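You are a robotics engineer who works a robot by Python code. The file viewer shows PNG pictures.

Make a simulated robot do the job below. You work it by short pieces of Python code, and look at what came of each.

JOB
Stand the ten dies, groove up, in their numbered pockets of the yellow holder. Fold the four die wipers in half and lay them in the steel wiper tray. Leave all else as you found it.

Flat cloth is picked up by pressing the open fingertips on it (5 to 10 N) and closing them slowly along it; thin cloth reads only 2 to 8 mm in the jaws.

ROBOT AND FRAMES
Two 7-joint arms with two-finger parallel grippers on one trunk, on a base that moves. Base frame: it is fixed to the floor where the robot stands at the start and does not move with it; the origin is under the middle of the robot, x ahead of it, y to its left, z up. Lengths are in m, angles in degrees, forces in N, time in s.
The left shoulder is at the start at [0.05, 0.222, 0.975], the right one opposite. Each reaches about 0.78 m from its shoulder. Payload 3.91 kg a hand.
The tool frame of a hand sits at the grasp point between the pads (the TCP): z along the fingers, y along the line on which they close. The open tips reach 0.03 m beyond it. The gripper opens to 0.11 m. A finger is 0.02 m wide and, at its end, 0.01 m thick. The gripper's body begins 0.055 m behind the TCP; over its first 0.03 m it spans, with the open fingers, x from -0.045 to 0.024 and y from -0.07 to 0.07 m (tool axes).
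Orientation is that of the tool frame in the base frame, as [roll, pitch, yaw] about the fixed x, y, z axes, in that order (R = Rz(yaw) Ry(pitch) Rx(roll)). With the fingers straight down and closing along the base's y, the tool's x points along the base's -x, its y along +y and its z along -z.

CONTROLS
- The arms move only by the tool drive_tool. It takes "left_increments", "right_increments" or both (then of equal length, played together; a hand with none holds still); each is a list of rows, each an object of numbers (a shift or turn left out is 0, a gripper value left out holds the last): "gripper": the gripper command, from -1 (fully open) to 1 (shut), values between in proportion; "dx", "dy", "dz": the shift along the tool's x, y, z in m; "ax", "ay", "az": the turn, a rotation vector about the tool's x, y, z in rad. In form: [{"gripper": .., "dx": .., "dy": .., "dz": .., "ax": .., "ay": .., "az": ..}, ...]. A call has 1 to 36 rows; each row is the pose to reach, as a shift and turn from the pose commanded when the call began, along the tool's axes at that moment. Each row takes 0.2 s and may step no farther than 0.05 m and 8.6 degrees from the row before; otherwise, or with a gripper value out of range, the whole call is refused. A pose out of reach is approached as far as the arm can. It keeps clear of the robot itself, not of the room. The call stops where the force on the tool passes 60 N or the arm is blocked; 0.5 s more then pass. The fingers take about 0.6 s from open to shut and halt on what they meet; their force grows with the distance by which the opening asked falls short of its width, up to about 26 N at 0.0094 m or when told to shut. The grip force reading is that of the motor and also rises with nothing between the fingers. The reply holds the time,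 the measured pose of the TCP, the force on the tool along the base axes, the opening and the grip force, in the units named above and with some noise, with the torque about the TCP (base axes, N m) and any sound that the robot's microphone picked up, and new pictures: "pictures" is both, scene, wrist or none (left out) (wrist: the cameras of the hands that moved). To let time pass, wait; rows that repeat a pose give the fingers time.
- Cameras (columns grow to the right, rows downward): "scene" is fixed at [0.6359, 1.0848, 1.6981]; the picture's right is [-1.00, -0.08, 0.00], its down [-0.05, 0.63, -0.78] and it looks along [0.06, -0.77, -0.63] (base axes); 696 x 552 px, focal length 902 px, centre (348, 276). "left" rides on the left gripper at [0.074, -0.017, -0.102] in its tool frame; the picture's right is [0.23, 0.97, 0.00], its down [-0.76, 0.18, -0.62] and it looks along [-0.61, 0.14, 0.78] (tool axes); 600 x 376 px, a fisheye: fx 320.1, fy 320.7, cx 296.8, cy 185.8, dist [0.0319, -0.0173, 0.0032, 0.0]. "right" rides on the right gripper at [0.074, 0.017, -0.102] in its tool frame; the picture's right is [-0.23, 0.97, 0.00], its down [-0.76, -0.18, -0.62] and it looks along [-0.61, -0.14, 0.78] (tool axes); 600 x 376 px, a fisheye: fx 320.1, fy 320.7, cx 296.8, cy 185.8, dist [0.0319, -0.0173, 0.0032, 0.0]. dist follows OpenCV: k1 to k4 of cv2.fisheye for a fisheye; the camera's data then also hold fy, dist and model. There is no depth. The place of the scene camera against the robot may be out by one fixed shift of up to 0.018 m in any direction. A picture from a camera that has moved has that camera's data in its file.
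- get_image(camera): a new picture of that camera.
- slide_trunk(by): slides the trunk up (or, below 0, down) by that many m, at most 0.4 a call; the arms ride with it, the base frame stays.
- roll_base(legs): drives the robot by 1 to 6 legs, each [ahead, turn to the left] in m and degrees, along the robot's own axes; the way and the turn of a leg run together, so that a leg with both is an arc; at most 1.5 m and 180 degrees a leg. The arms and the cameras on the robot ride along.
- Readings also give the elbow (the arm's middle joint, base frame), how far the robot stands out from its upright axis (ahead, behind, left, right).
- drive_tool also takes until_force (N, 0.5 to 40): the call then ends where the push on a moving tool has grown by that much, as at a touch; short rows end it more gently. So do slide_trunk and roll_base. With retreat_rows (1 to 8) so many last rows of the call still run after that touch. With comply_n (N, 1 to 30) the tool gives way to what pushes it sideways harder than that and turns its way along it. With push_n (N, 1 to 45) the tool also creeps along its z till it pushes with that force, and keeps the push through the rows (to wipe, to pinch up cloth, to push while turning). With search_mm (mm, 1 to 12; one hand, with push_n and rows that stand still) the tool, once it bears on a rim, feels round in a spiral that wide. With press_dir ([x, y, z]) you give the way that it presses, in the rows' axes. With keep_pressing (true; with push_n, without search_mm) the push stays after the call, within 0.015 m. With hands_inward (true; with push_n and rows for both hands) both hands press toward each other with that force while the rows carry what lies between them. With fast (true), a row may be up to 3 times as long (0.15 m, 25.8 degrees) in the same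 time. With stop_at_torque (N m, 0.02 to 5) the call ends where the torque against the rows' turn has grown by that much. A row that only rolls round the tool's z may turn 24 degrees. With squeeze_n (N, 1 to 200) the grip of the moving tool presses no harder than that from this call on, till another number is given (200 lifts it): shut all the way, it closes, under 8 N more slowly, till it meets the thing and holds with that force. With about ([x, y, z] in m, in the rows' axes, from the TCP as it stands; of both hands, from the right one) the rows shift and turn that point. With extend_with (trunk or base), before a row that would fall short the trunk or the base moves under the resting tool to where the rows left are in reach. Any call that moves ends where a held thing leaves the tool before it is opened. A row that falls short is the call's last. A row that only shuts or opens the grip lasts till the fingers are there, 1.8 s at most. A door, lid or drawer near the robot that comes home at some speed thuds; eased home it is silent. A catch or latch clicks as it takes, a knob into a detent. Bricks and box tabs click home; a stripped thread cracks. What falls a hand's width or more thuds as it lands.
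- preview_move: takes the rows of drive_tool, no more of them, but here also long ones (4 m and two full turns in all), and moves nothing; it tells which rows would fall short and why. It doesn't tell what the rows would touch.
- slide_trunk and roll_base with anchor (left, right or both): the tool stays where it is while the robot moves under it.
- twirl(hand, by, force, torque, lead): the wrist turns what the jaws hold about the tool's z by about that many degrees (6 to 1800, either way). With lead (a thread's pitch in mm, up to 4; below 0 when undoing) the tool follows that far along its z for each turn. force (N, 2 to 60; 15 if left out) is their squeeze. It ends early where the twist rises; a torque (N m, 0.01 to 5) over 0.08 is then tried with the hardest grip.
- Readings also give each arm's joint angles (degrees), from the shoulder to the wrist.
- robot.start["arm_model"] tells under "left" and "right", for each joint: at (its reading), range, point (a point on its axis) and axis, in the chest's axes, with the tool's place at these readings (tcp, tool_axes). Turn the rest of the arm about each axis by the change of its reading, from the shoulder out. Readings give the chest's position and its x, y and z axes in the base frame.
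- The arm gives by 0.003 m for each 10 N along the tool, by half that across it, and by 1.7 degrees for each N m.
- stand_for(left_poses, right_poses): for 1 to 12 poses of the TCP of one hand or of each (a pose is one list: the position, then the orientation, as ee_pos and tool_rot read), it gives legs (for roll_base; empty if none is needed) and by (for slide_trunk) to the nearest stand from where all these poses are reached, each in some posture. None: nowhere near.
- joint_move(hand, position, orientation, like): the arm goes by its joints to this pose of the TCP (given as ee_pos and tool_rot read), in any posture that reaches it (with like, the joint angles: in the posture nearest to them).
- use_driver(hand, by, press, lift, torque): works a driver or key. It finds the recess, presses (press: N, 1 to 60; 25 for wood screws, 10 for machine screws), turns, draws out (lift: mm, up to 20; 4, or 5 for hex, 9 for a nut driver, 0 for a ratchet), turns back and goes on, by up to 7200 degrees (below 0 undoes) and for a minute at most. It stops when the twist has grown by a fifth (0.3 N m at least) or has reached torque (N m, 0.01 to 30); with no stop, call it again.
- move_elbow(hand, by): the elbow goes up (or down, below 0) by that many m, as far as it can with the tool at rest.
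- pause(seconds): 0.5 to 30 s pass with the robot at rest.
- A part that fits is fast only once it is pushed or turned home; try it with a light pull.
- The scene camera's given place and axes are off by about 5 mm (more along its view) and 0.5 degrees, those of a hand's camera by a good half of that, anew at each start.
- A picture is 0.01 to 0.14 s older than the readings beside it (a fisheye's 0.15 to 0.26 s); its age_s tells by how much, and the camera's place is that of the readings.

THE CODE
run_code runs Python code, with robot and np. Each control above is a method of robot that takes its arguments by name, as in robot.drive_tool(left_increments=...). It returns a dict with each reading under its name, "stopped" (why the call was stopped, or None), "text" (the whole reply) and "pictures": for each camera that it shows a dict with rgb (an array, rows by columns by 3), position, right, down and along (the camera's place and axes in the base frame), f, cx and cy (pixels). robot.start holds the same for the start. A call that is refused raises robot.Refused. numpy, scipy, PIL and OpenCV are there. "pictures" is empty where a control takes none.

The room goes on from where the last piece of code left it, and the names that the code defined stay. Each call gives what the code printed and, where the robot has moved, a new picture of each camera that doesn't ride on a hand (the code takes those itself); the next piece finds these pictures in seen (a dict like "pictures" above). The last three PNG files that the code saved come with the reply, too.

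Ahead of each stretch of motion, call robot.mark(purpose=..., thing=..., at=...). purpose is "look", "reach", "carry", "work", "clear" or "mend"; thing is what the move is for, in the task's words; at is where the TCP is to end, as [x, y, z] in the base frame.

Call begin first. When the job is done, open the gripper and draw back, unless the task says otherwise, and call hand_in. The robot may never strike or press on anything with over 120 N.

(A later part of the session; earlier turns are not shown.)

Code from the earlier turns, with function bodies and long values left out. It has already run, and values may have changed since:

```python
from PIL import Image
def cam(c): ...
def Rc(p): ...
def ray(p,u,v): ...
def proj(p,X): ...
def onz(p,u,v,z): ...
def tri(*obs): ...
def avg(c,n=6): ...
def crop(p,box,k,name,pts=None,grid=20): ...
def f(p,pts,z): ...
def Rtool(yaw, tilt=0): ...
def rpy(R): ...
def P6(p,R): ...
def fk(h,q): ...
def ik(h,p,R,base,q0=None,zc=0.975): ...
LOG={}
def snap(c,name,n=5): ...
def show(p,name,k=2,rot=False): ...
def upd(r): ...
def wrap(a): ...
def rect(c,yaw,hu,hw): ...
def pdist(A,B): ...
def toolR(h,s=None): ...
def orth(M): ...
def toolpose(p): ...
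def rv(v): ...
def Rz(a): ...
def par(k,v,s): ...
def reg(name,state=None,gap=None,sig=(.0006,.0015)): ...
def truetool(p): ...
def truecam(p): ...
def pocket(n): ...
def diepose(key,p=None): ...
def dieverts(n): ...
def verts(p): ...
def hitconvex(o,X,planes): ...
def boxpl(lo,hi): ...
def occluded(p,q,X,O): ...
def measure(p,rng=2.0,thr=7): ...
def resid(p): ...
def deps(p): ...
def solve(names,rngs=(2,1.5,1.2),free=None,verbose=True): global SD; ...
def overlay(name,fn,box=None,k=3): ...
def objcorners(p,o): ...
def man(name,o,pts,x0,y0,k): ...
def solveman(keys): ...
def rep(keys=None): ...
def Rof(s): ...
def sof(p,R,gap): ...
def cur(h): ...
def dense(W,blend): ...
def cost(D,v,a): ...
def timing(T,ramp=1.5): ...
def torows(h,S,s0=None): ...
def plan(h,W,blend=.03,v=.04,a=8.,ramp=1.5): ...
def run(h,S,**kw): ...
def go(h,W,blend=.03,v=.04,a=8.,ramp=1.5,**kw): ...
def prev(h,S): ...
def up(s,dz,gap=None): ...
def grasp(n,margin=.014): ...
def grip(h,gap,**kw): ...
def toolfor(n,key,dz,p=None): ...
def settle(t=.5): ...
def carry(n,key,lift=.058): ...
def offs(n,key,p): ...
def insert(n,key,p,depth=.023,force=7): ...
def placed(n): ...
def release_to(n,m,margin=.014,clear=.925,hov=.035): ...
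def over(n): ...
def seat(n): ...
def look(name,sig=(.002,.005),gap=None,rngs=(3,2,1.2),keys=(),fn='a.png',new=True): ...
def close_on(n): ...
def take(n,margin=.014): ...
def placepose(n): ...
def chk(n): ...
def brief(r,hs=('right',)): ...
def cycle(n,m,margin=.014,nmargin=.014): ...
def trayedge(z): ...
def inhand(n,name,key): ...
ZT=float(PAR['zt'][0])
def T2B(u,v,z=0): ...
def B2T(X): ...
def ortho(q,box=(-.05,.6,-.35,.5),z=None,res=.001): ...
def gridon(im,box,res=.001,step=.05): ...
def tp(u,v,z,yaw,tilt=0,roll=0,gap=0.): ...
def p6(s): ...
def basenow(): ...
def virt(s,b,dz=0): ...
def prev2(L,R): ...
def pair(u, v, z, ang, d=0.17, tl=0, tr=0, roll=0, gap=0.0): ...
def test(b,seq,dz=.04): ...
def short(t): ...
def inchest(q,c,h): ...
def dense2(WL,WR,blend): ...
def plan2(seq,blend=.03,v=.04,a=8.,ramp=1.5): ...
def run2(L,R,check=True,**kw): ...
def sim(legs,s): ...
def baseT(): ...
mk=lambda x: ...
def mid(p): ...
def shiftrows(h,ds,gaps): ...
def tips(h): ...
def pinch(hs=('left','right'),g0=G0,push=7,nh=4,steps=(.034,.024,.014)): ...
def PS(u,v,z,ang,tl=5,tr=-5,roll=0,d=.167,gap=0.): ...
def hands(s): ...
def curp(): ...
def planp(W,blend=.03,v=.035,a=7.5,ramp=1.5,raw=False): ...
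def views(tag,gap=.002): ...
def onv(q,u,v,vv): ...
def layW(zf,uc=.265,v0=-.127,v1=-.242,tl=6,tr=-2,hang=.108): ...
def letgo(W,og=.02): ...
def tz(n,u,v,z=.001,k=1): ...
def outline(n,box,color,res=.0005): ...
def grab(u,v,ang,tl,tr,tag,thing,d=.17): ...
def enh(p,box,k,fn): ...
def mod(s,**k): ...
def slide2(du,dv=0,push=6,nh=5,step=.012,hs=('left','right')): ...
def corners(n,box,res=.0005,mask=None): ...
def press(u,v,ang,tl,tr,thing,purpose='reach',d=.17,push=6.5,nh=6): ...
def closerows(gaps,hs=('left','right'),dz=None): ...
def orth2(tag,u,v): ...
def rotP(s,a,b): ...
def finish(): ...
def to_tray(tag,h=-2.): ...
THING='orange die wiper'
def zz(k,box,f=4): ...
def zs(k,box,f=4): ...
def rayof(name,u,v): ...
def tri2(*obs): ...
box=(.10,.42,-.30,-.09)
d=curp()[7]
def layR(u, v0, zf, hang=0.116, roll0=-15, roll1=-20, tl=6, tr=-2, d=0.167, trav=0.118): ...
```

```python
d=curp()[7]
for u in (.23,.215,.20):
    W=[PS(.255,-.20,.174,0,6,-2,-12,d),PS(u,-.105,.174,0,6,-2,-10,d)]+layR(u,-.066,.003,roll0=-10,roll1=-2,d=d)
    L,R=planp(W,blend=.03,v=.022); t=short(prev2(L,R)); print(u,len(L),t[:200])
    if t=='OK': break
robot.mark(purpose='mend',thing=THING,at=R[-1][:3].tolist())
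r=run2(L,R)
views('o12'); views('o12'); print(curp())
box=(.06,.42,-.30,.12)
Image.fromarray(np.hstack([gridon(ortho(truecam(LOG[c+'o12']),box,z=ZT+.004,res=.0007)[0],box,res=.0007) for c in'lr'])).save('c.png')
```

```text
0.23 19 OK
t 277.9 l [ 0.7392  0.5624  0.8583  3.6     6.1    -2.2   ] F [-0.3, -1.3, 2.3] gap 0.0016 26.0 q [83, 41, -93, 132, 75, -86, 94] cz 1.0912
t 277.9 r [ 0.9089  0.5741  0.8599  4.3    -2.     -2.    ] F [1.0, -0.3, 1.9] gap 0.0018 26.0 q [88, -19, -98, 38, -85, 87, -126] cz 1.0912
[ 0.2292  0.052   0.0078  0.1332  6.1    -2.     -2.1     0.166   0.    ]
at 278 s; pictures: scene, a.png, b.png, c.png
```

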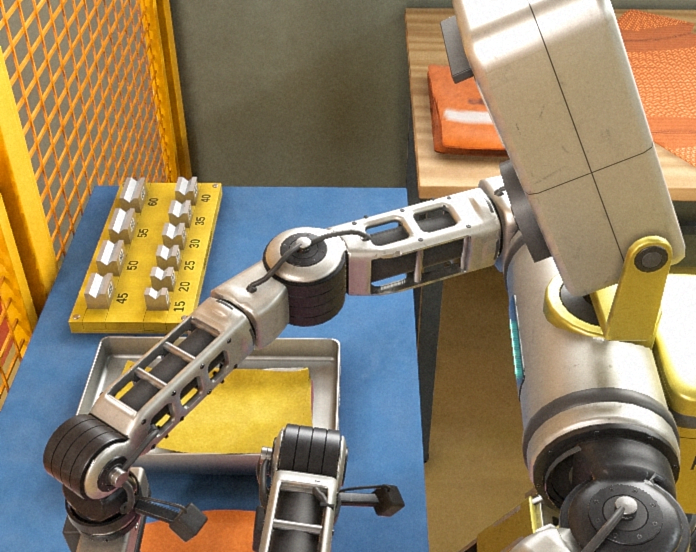

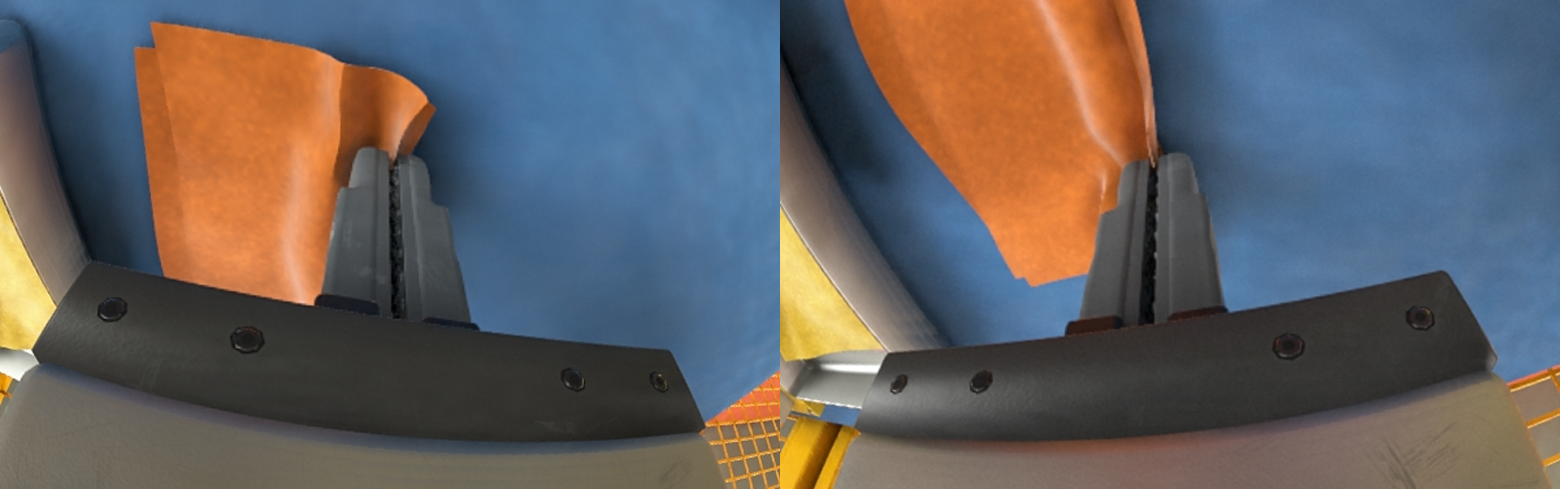

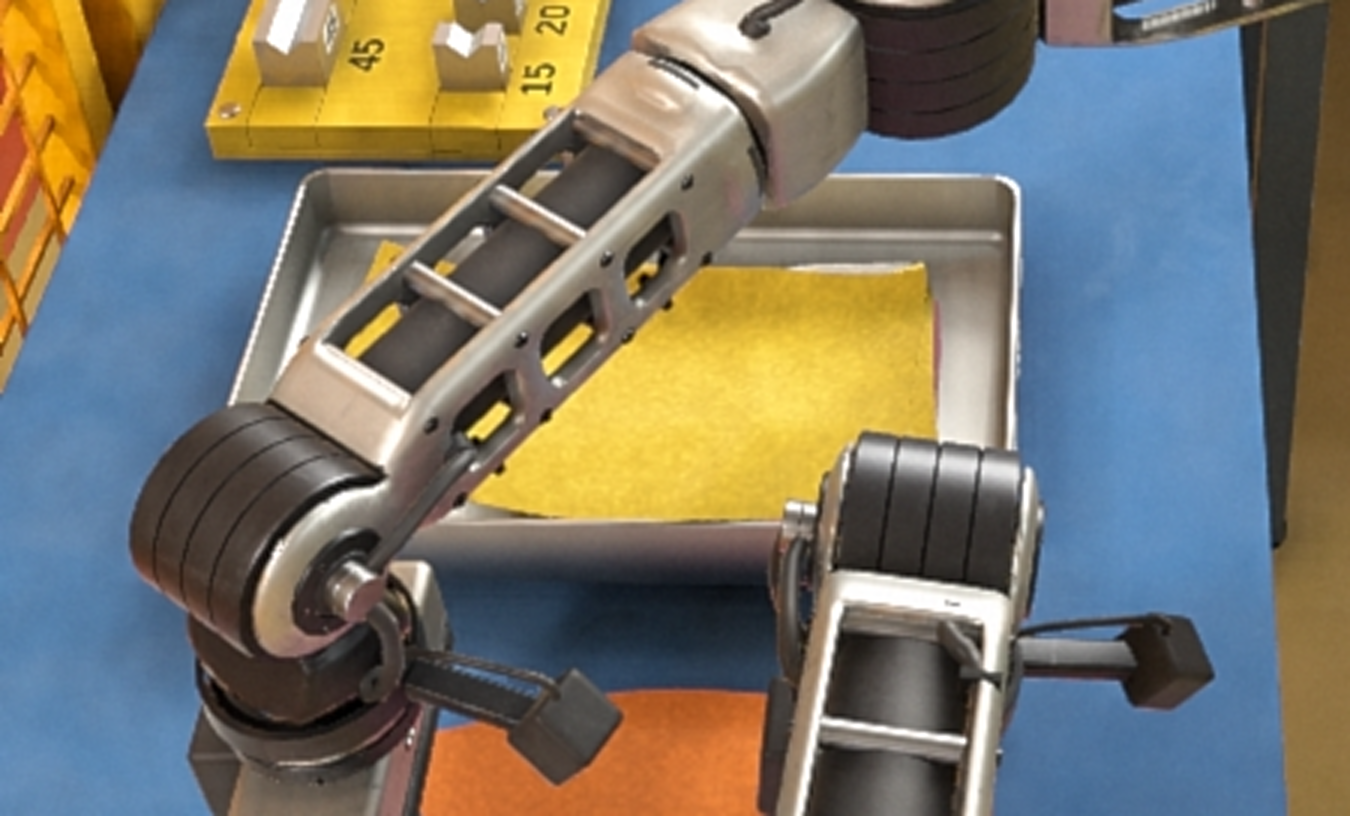

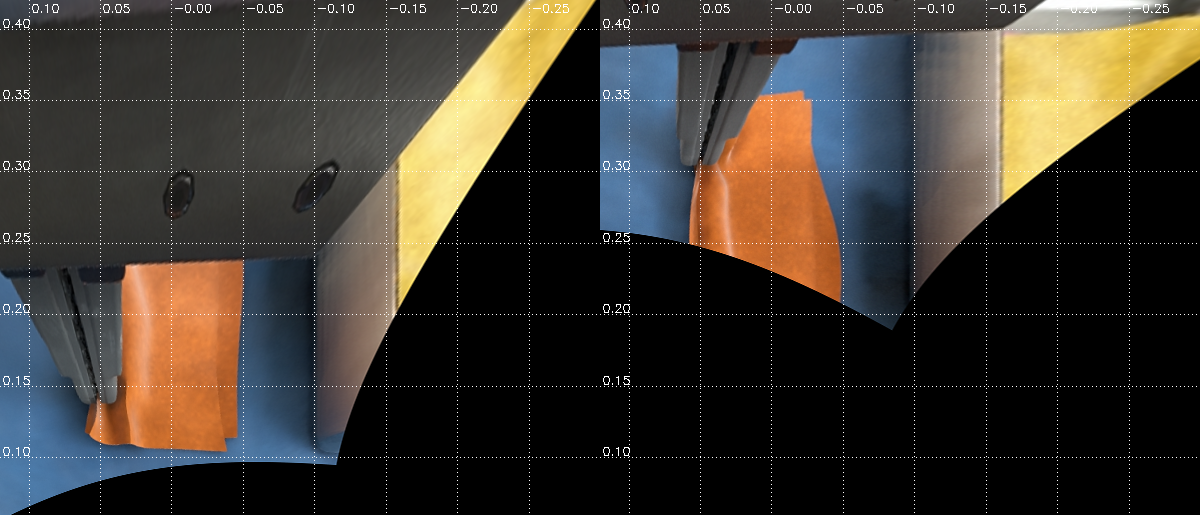

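```python
PARK=curp().copy()
r=letgo(None,og=.018)
s0=curp()
THING='yellow die wiper'
hv=PS(.264,-.255,.075,0,6,-2,-6,d=.17,gap=.04)
L,R=planp([mod(s0,z=.075,gap=.02),mod(s0,z=.095,v=-.03,u=.24,gap=.03),hv],blend=.03,v=.035); print(len(L))
robot.mark(purpose='mend',thing=THING,at=R[-1][:3].tolist())
r=run2(L,R)
views('y2',gap=.04); views('y2',gap=.04); print(curp())
Image.fromarray(np.hstack([zs('ly2',(220,0,420,170),4),zs('ry2',(200,0,400,170),4)])).save('c.png')
```

```text
t 278.4 l [ 0.739   0.5623  0.8603  3.6     6.1    -2.2   ] F [0.5, 0.1, 3.0] gap 0.0176 0.1 q [83, 41, -93, 132, 75, -86, 94] cz 1.0911
t 278.4 r [ 0.909   0.5738  0.8608  4.2    -2.     -2.    ] F [1.8, 0.0, -0.1] gap 0.0178 0.0 q [88, -19, -98, 38, -85, 87, -126] cz 1.0911
12
t 281.5 l [ 0.7945  0.26    0.9263  4.3     5.7    -5.8   ] F [-0.5, -0.6, 0.9] gap 0.0396 0.1 q [91, -18, -86, 71, 84, -88, 92] cz 1.0896
t 281.5 r [ 0.9654  0.2709  0.927   3.8    -1.8    -5.8   ] F [1.7, 1.4, -0.1] gap 0.0392 0.1 q [98, 28, -98, 71, -86, 93, -140] cz 1.0896
[ 0.2646 -0.2557  0.0755 -0.2126  5.7    -1.8    -5.8     0.1675  0.04  ]
at 281 s; pictures: scene, a.png, b.png, c.png
```

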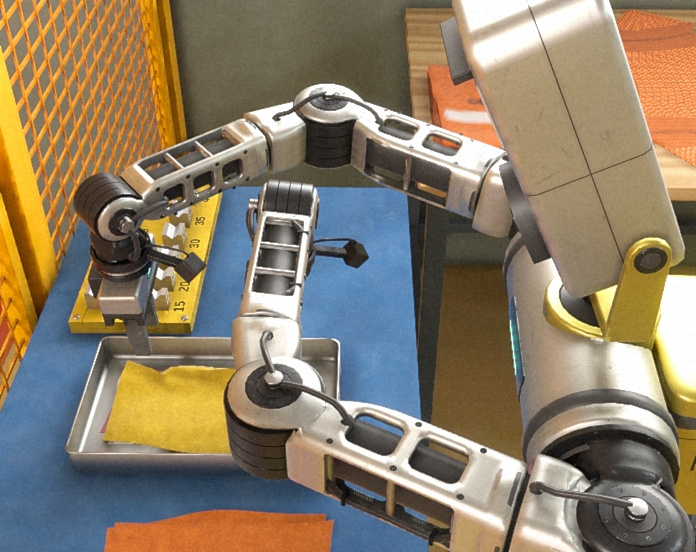

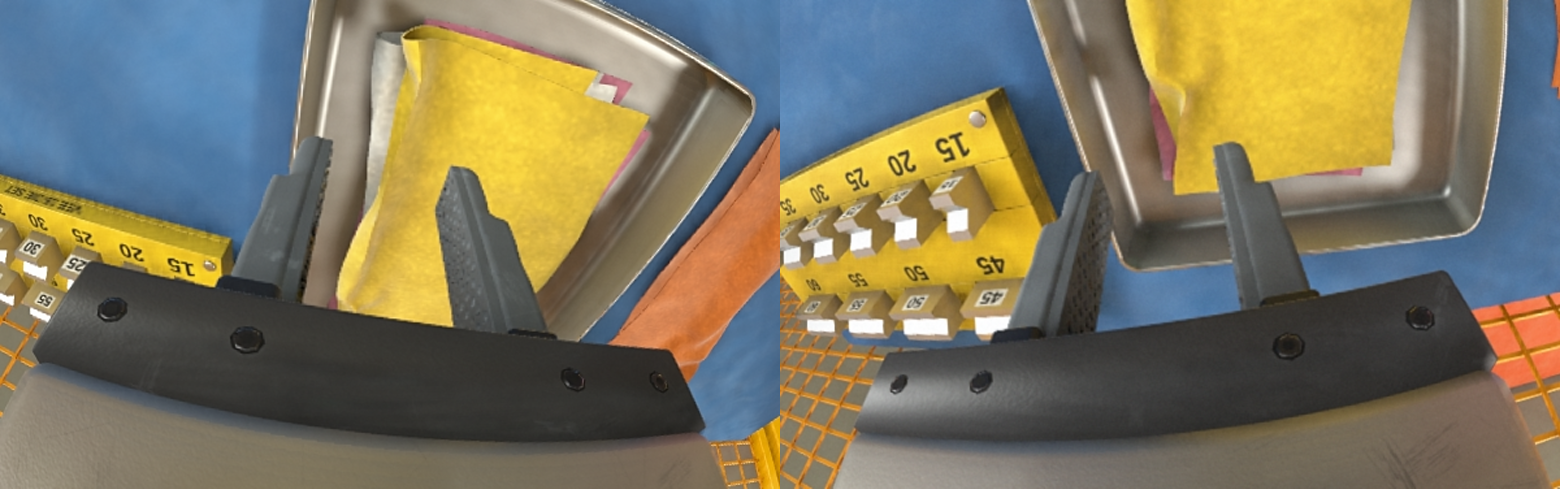

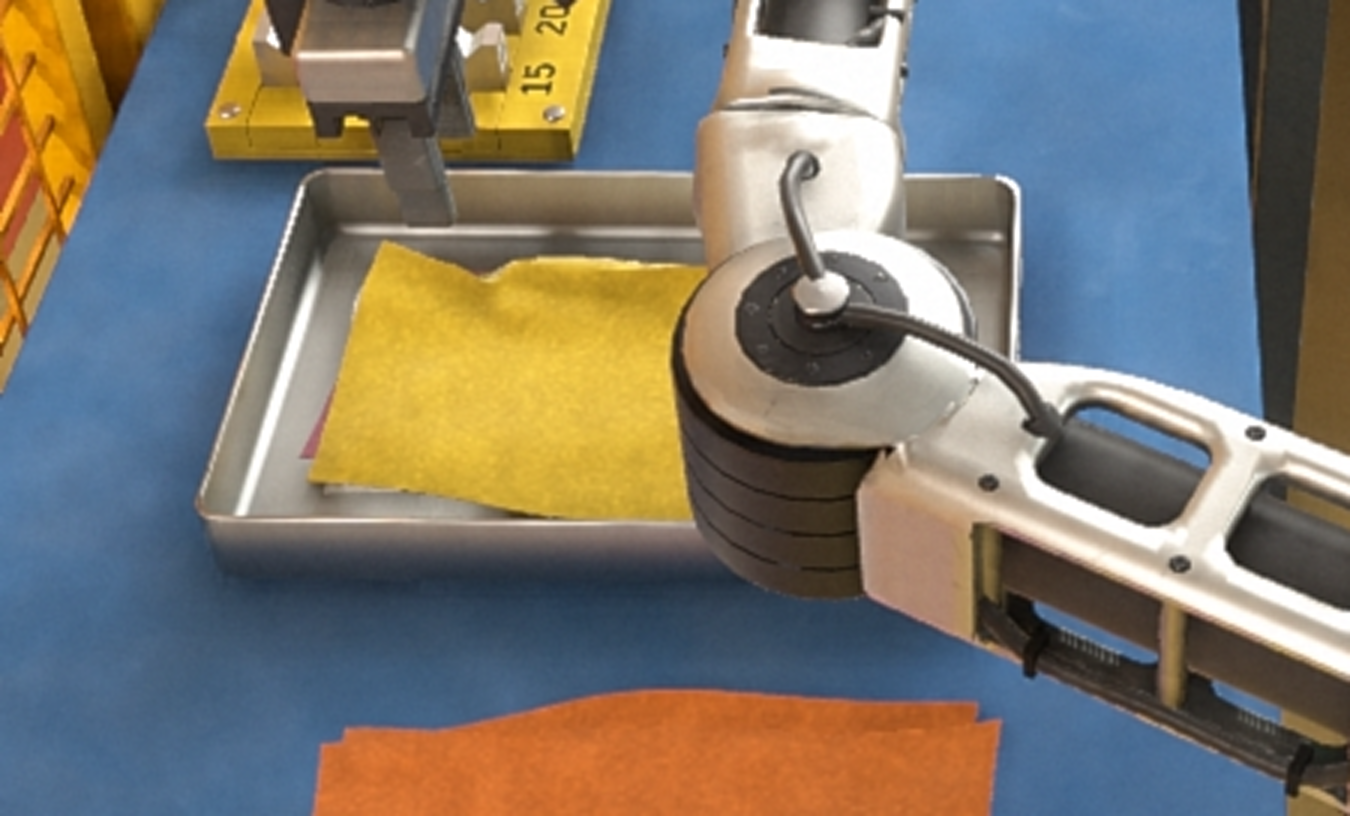

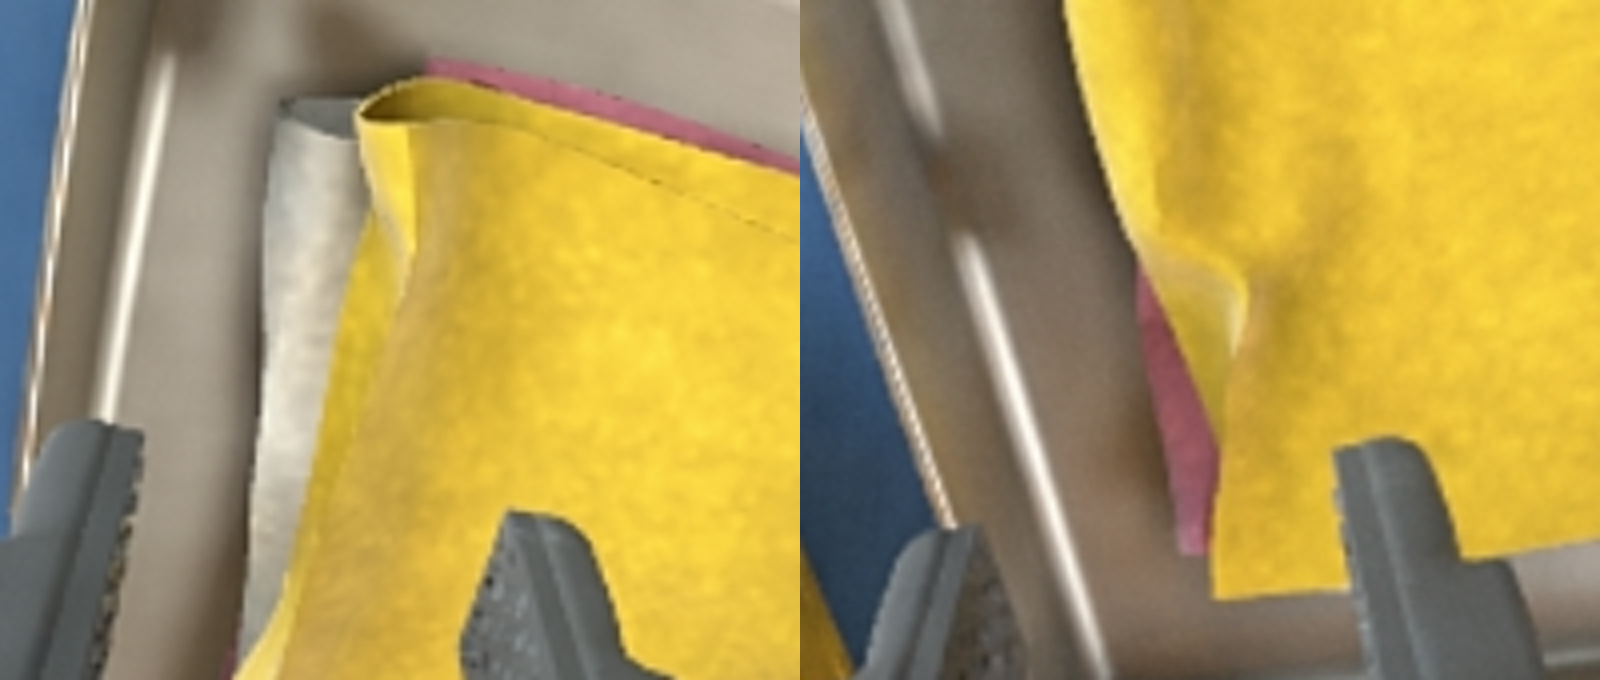

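```python
print('far corner',tri2(('ry2',302.9,149.6),('sy2',127.9,359.9)))
print('far kink',tri2(('ry2',311.4,70.9),('sy2',163.6,372.9)))
print('near corner',tri2(('ly2',309.1,28.4),('so12',306.9,366.9)),tri2(('ly2',321.5,30.5),('so12',306.9,366.9)))
print('white corner',[(z,tz('ly2',220+278/4-.4,102/4-.4,z=z)) for z in (.008,.012,.016)])
box=(.11,.42,-.30,-.20)
Image.fromarray(np.hstack([gridon(ortho(truecam(LOG[c]),box,z=ZT+z,res=.0004)[0],box,res=.0004) for c,z in(('ly2',.022),('ry2',.022),('sy2',.022),('so12',.022),('ly_done',.022),('ry_done',.022))])).save('c.png')
```

```text
far corner (array([ 0.3808, -0.2622,  0.0309]), [0.0005, 0.0005])
far kink (array([ 0.3329, -0.2475,  0.0222]), [0.0009, 0.0009])
near corner (array([ 0.1465, -0.2639,  0.0192]), [0.0002, 0.0002]) (array([ 0.1451, -0.2573,  0.0255]), [0.0007, 0.0007])
white corner [(0.008, array([ 0.1508, -0.2761])), (0.012, array([ 0.1497, -0.2758])), (0.016, array([ 0.1486, -0.2755]))]
at 281 s; pictures: c.png
```

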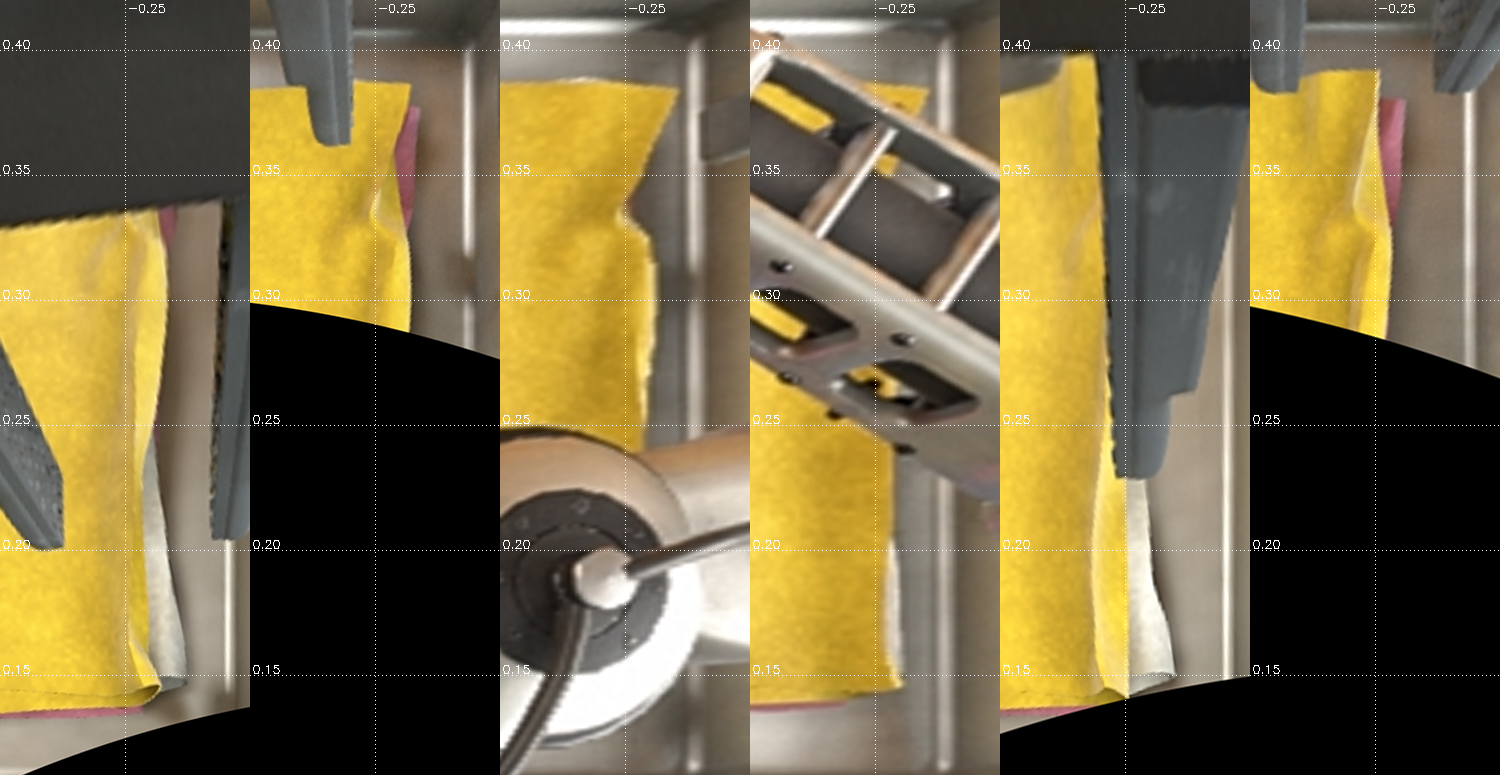

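```python
pp=PS(.266,-.2515,.0135,0,6,-2,-6,d=.167,gap=.034)
L,R=planp([mod(pp,z=.045),pp],blend=.015,v=.02); print(len(L))
robot.mark(purpose='mend',thing=THING,at=R[-1][:3].tolist())
r=run2(L,R)
views('y3',gap=.034); views('y3',gap=.034); print(curp(),tips('left'),tips('right'))
Image.fromarray(np.hstack([zs('ly3',(200,20,400,220),4),zs('ry3',(180,20,380,220),4)])).save('c.png')
```

```text
5
t 283.5 l [ 0.7958  0.2643  0.8637  3.8     6.3    -6.3   ] F [-0.4, 0.7, 1.5] gap 0.0356 0.0 q [84, -17, -93, 73, 79, -81, 93] cz 1.0954
t 283.5 r [ 0.9664  0.2752  0.8647  3.7    -2.1    -6.2   ] F [1.0, 0.4, 0.6] gap 0.034 0.0 q [91, 27, -100, 70, -89, 87, -140] cz 1.0954
[ 0.2661 -0.2518  0.0131 -0.1799  6.3    -2.1    -6.25    0.1667  0.034 ] [ 0.1827 -0.2515  0.0127] [ 0.3494 -0.252   0.0135]
at 284 s; pictures: scene, a.png, b.png, c.png
```

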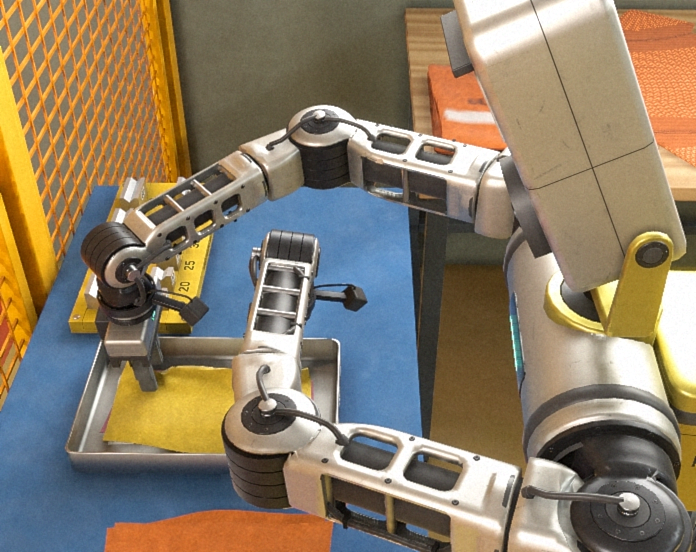

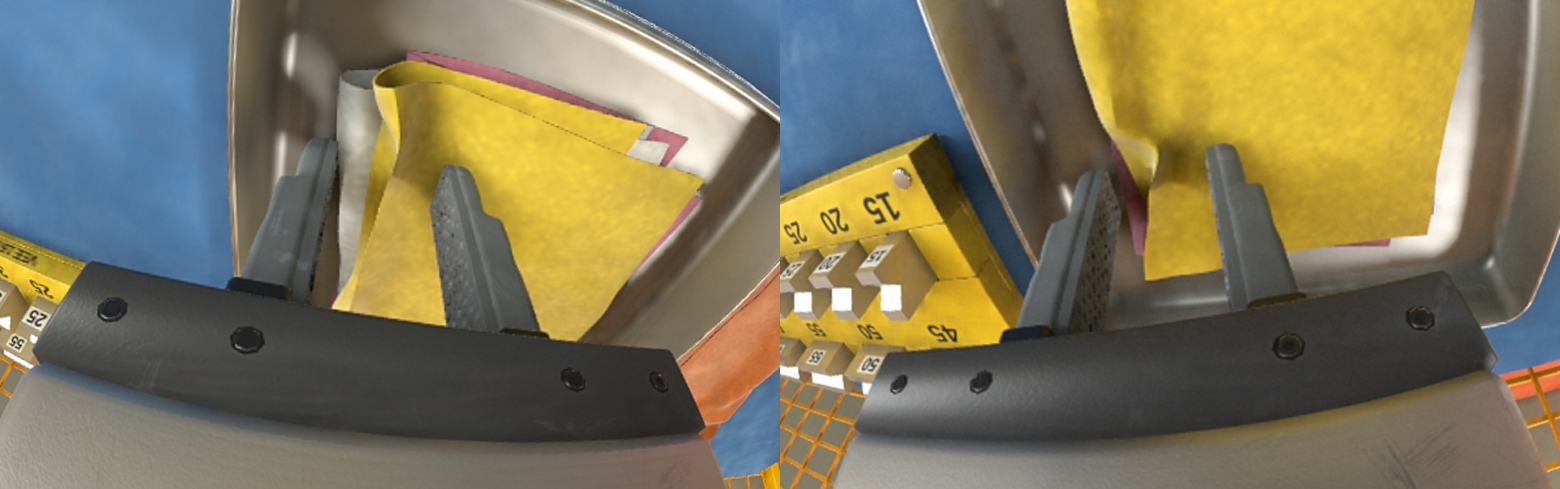

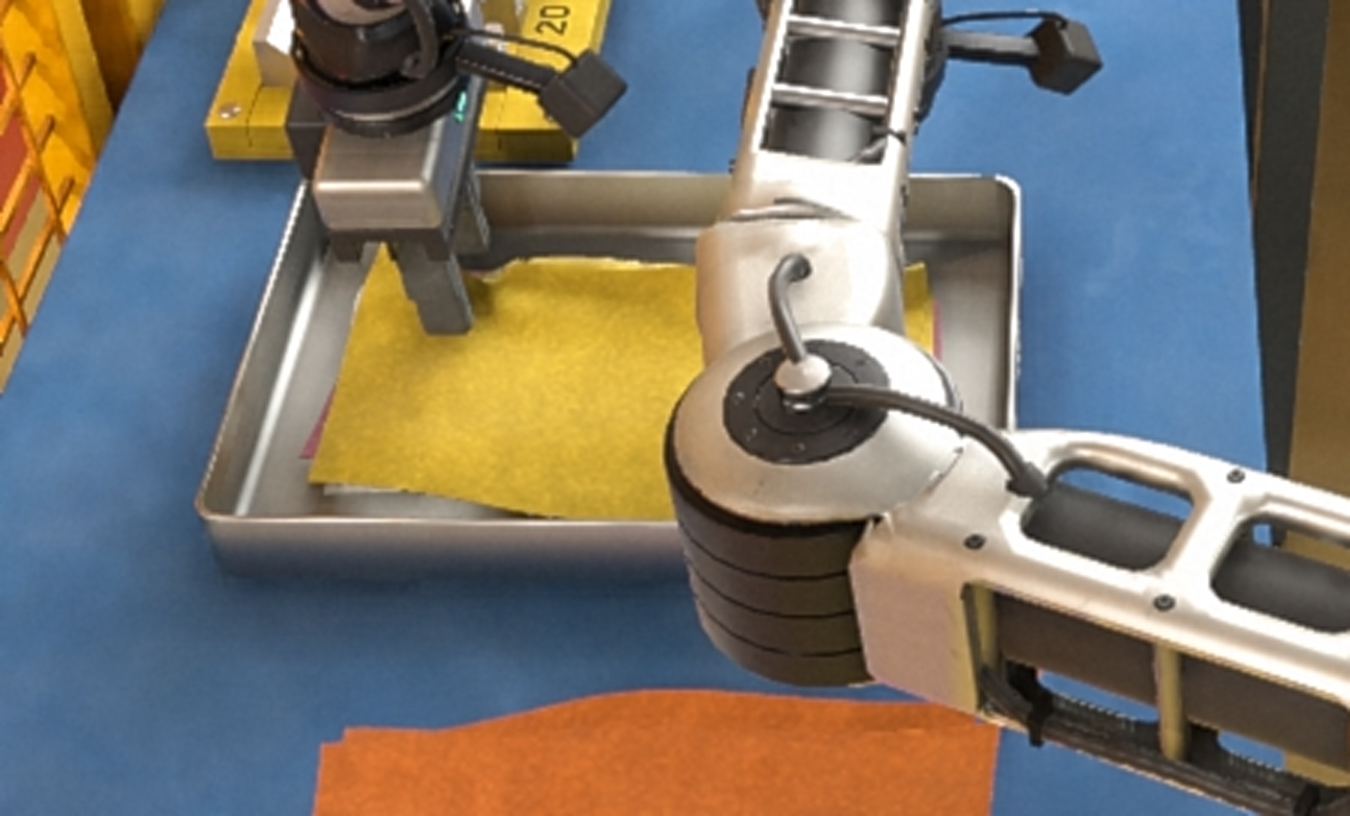

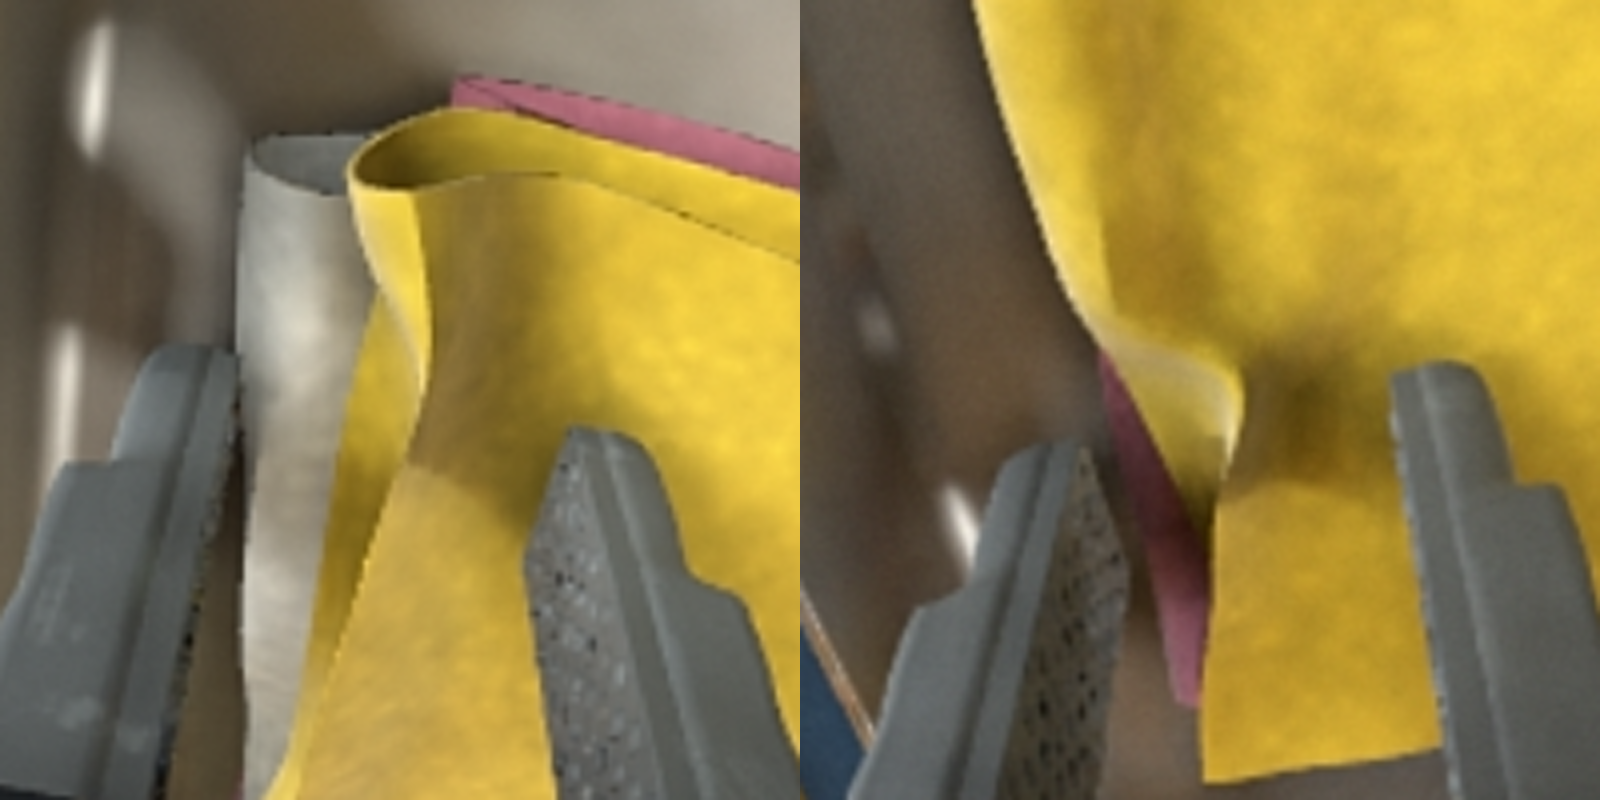

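```python
robot.mark(purpose='mend',thing=THING,at=cur('right')[:3].tolist())
gs=[.026,.019,.012,0.]
L=np.array([up(cur('left'),.001,g) for g in gs]+[up(cur('left'),.001,0.)]); R=np.array([up(cur('right'),0,g) for g in gs]+[up(cur('right'),0,0.)])
r=run2(L,R,check=False)
views('y4'); views('y4'); print(curp(),tips('left'),tips('right'))
Image.fromarray(np.hstack([zs('ly4',(200,20,400,220),4),zs('ry4',(180,20,380,220),4)])).save('c.png')
```

```text
t 285.3 l [ 0.7958  0.2642  0.8653  3.8     6.3    -6.3   ] F [0.6, -0.1, 1.2] gap 0.0018 26.2 q [84, -17, -93, 73, 79, -81, 93] cz 1.0954
t 285.3 r [ 0.9664  0.2752  0.8646  3.7    -2.1    -6.2   ] F [1.0, 0.5, 0.6] gap 0.0018 26.1 q [91, 27, -100, 70, -89, 87, -140] cz 1.0954
[ 0.2661 -0.2518  0.0138 -0.1457  6.3    -2.1    -6.25    0.1667  0.    ] [ 0.1827 -0.2516  0.0143] [ 0.3494 -0.252   0.0134]
at 285 s; pictures: scene, a.png, b.png, c.png
```

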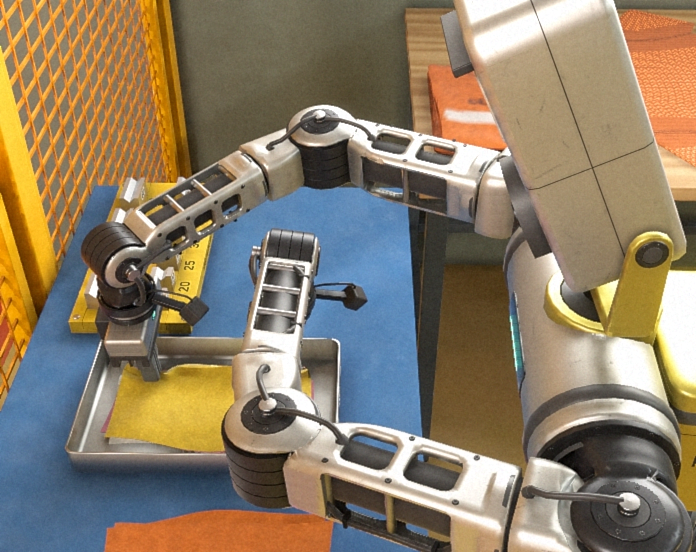

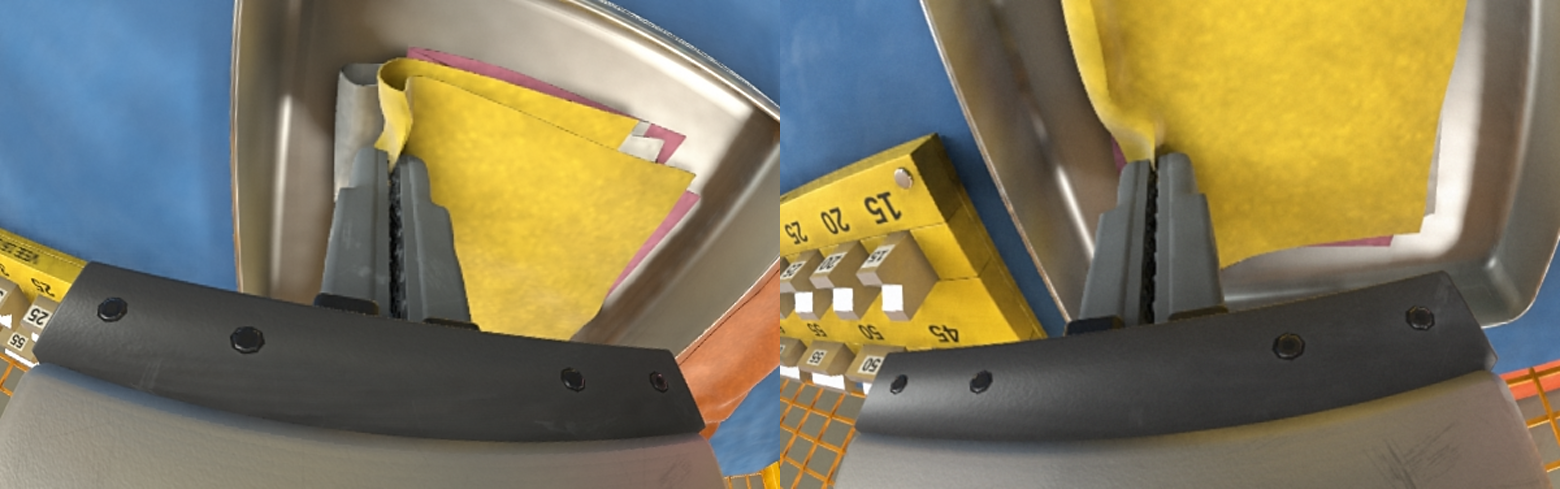

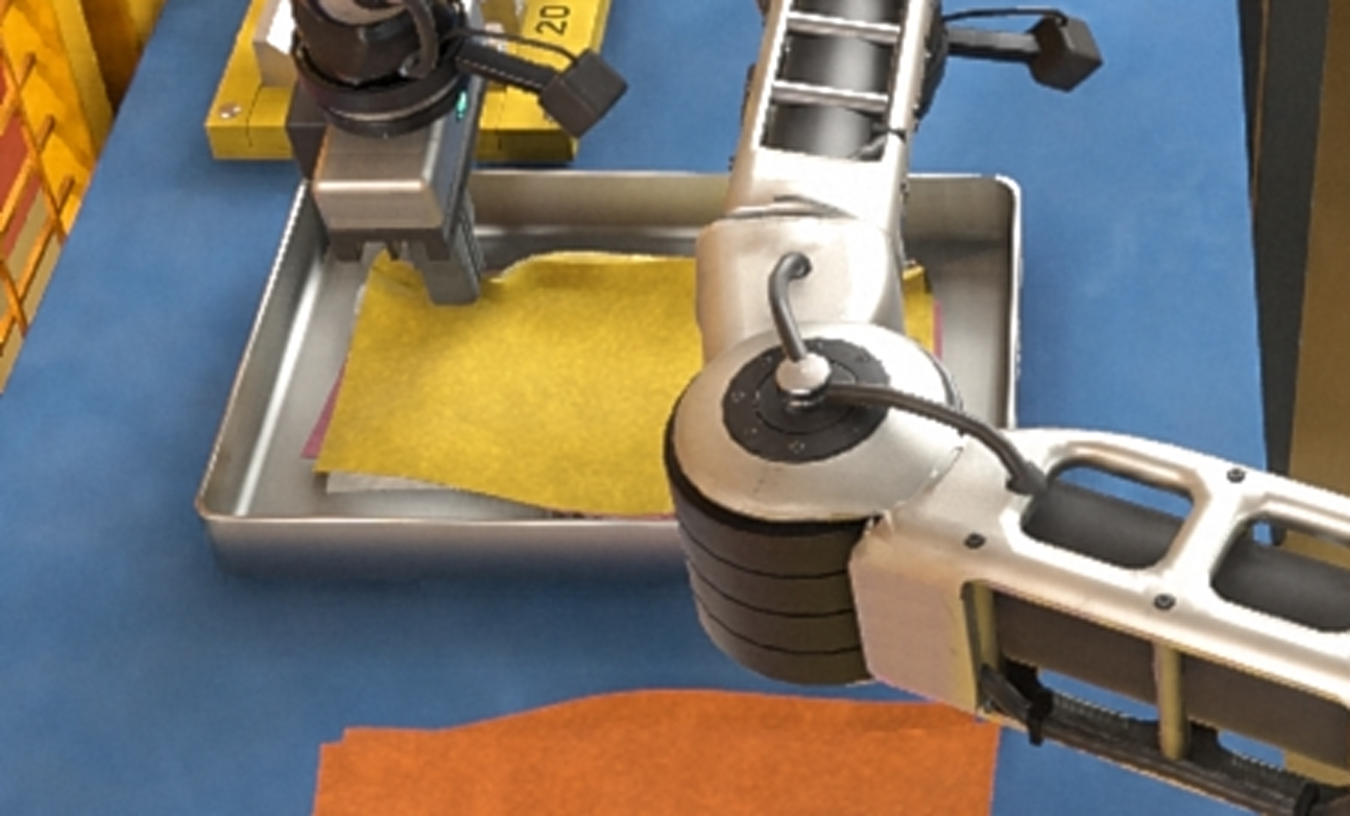

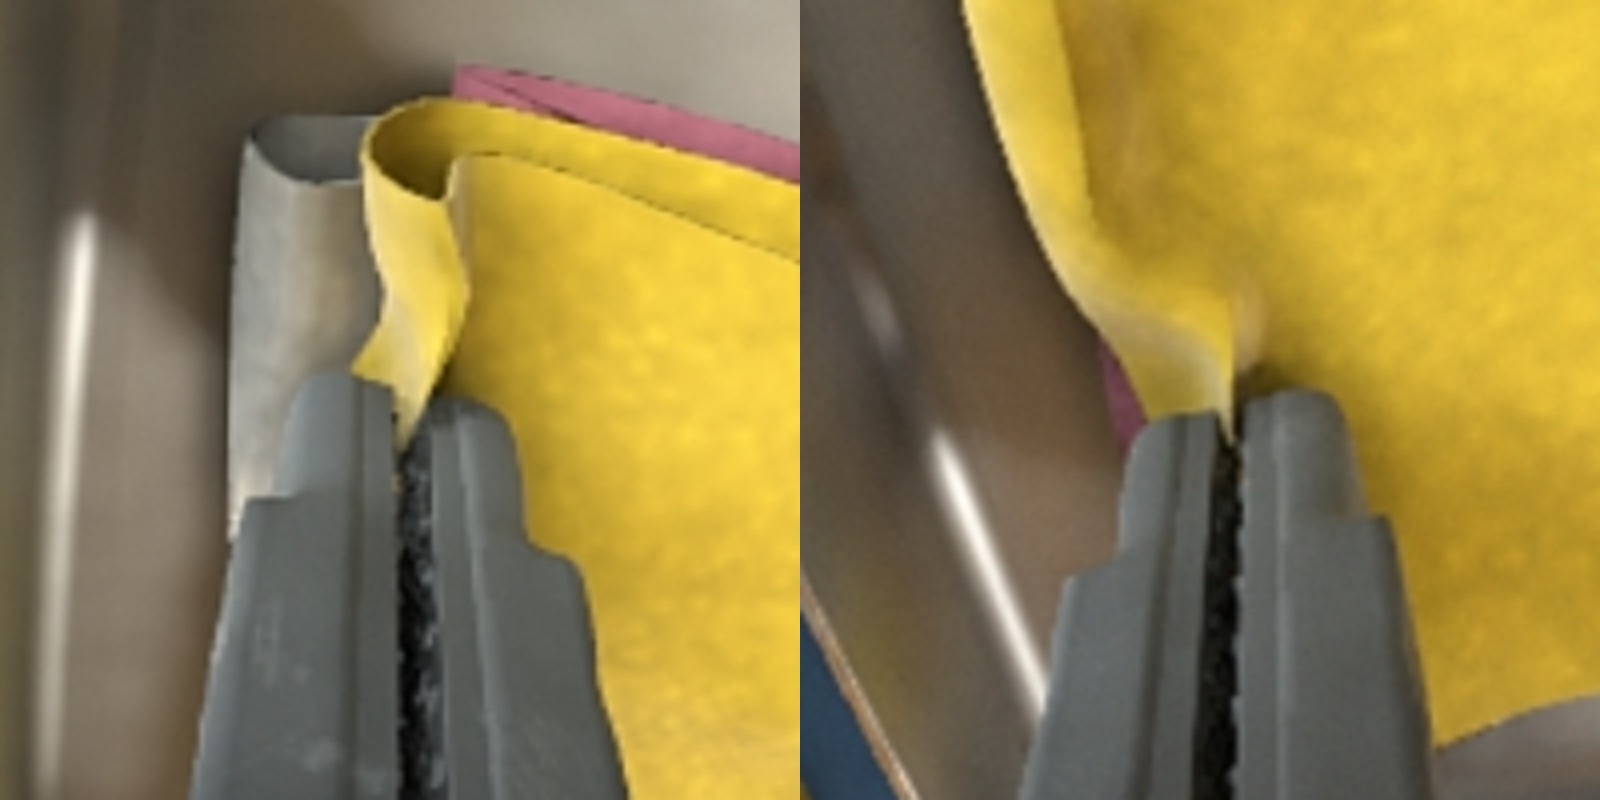

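```python
s0=curp(); d=s0[7]
W=[mod(s0,v=-.228,z=.048),mod(s0,v=-.18,z=.11,roll=-6),mod(s0,v=-.195,z=.152,roll=-8),mod(s0,v=-.272,z=.15,roll=-14,u=.265)]
L,R=planp(W,blend=.03,v=.025); print(len(L),short(prev2(L,R)))
robot.mark(purpose='mend',thing=THING,at=R[-1][:3].tolist())
r=run2(L,R)
views('y5'); views('y5'); print(curp())
Image.fromarray(zs('sy5',(60,270,350,470),5)).save('b.png')
Image.fromarray(np.hstack([zs('ly5',(260,0,520,130),4)])).save('c.png')
```

```text
11 OK
t 288.1 l [  0.7961   0.2471   1.0004   3.5      6.     -14.    ] F [1.1, 0.2, 3.7] gap 0.0018 26.1 q [96, -16, -78, 73, 86, -87, 91] cz 1.0961
t 288.1 r [  0.9664   0.259    1.0012   3.7     -2.3    -14.1   ] F [1.5, -0.1, -0.4] gap 0.0018 25.7 q [104, 25, -98, 68, -87, 104, -142] cz 1.0961
[  0.2649  -0.2723   0.1504   0.141    6.      -2.3    -14.05     0.1667   0.    ]
at 289 s; pictures: scene, a.png, b.png, c.png
```

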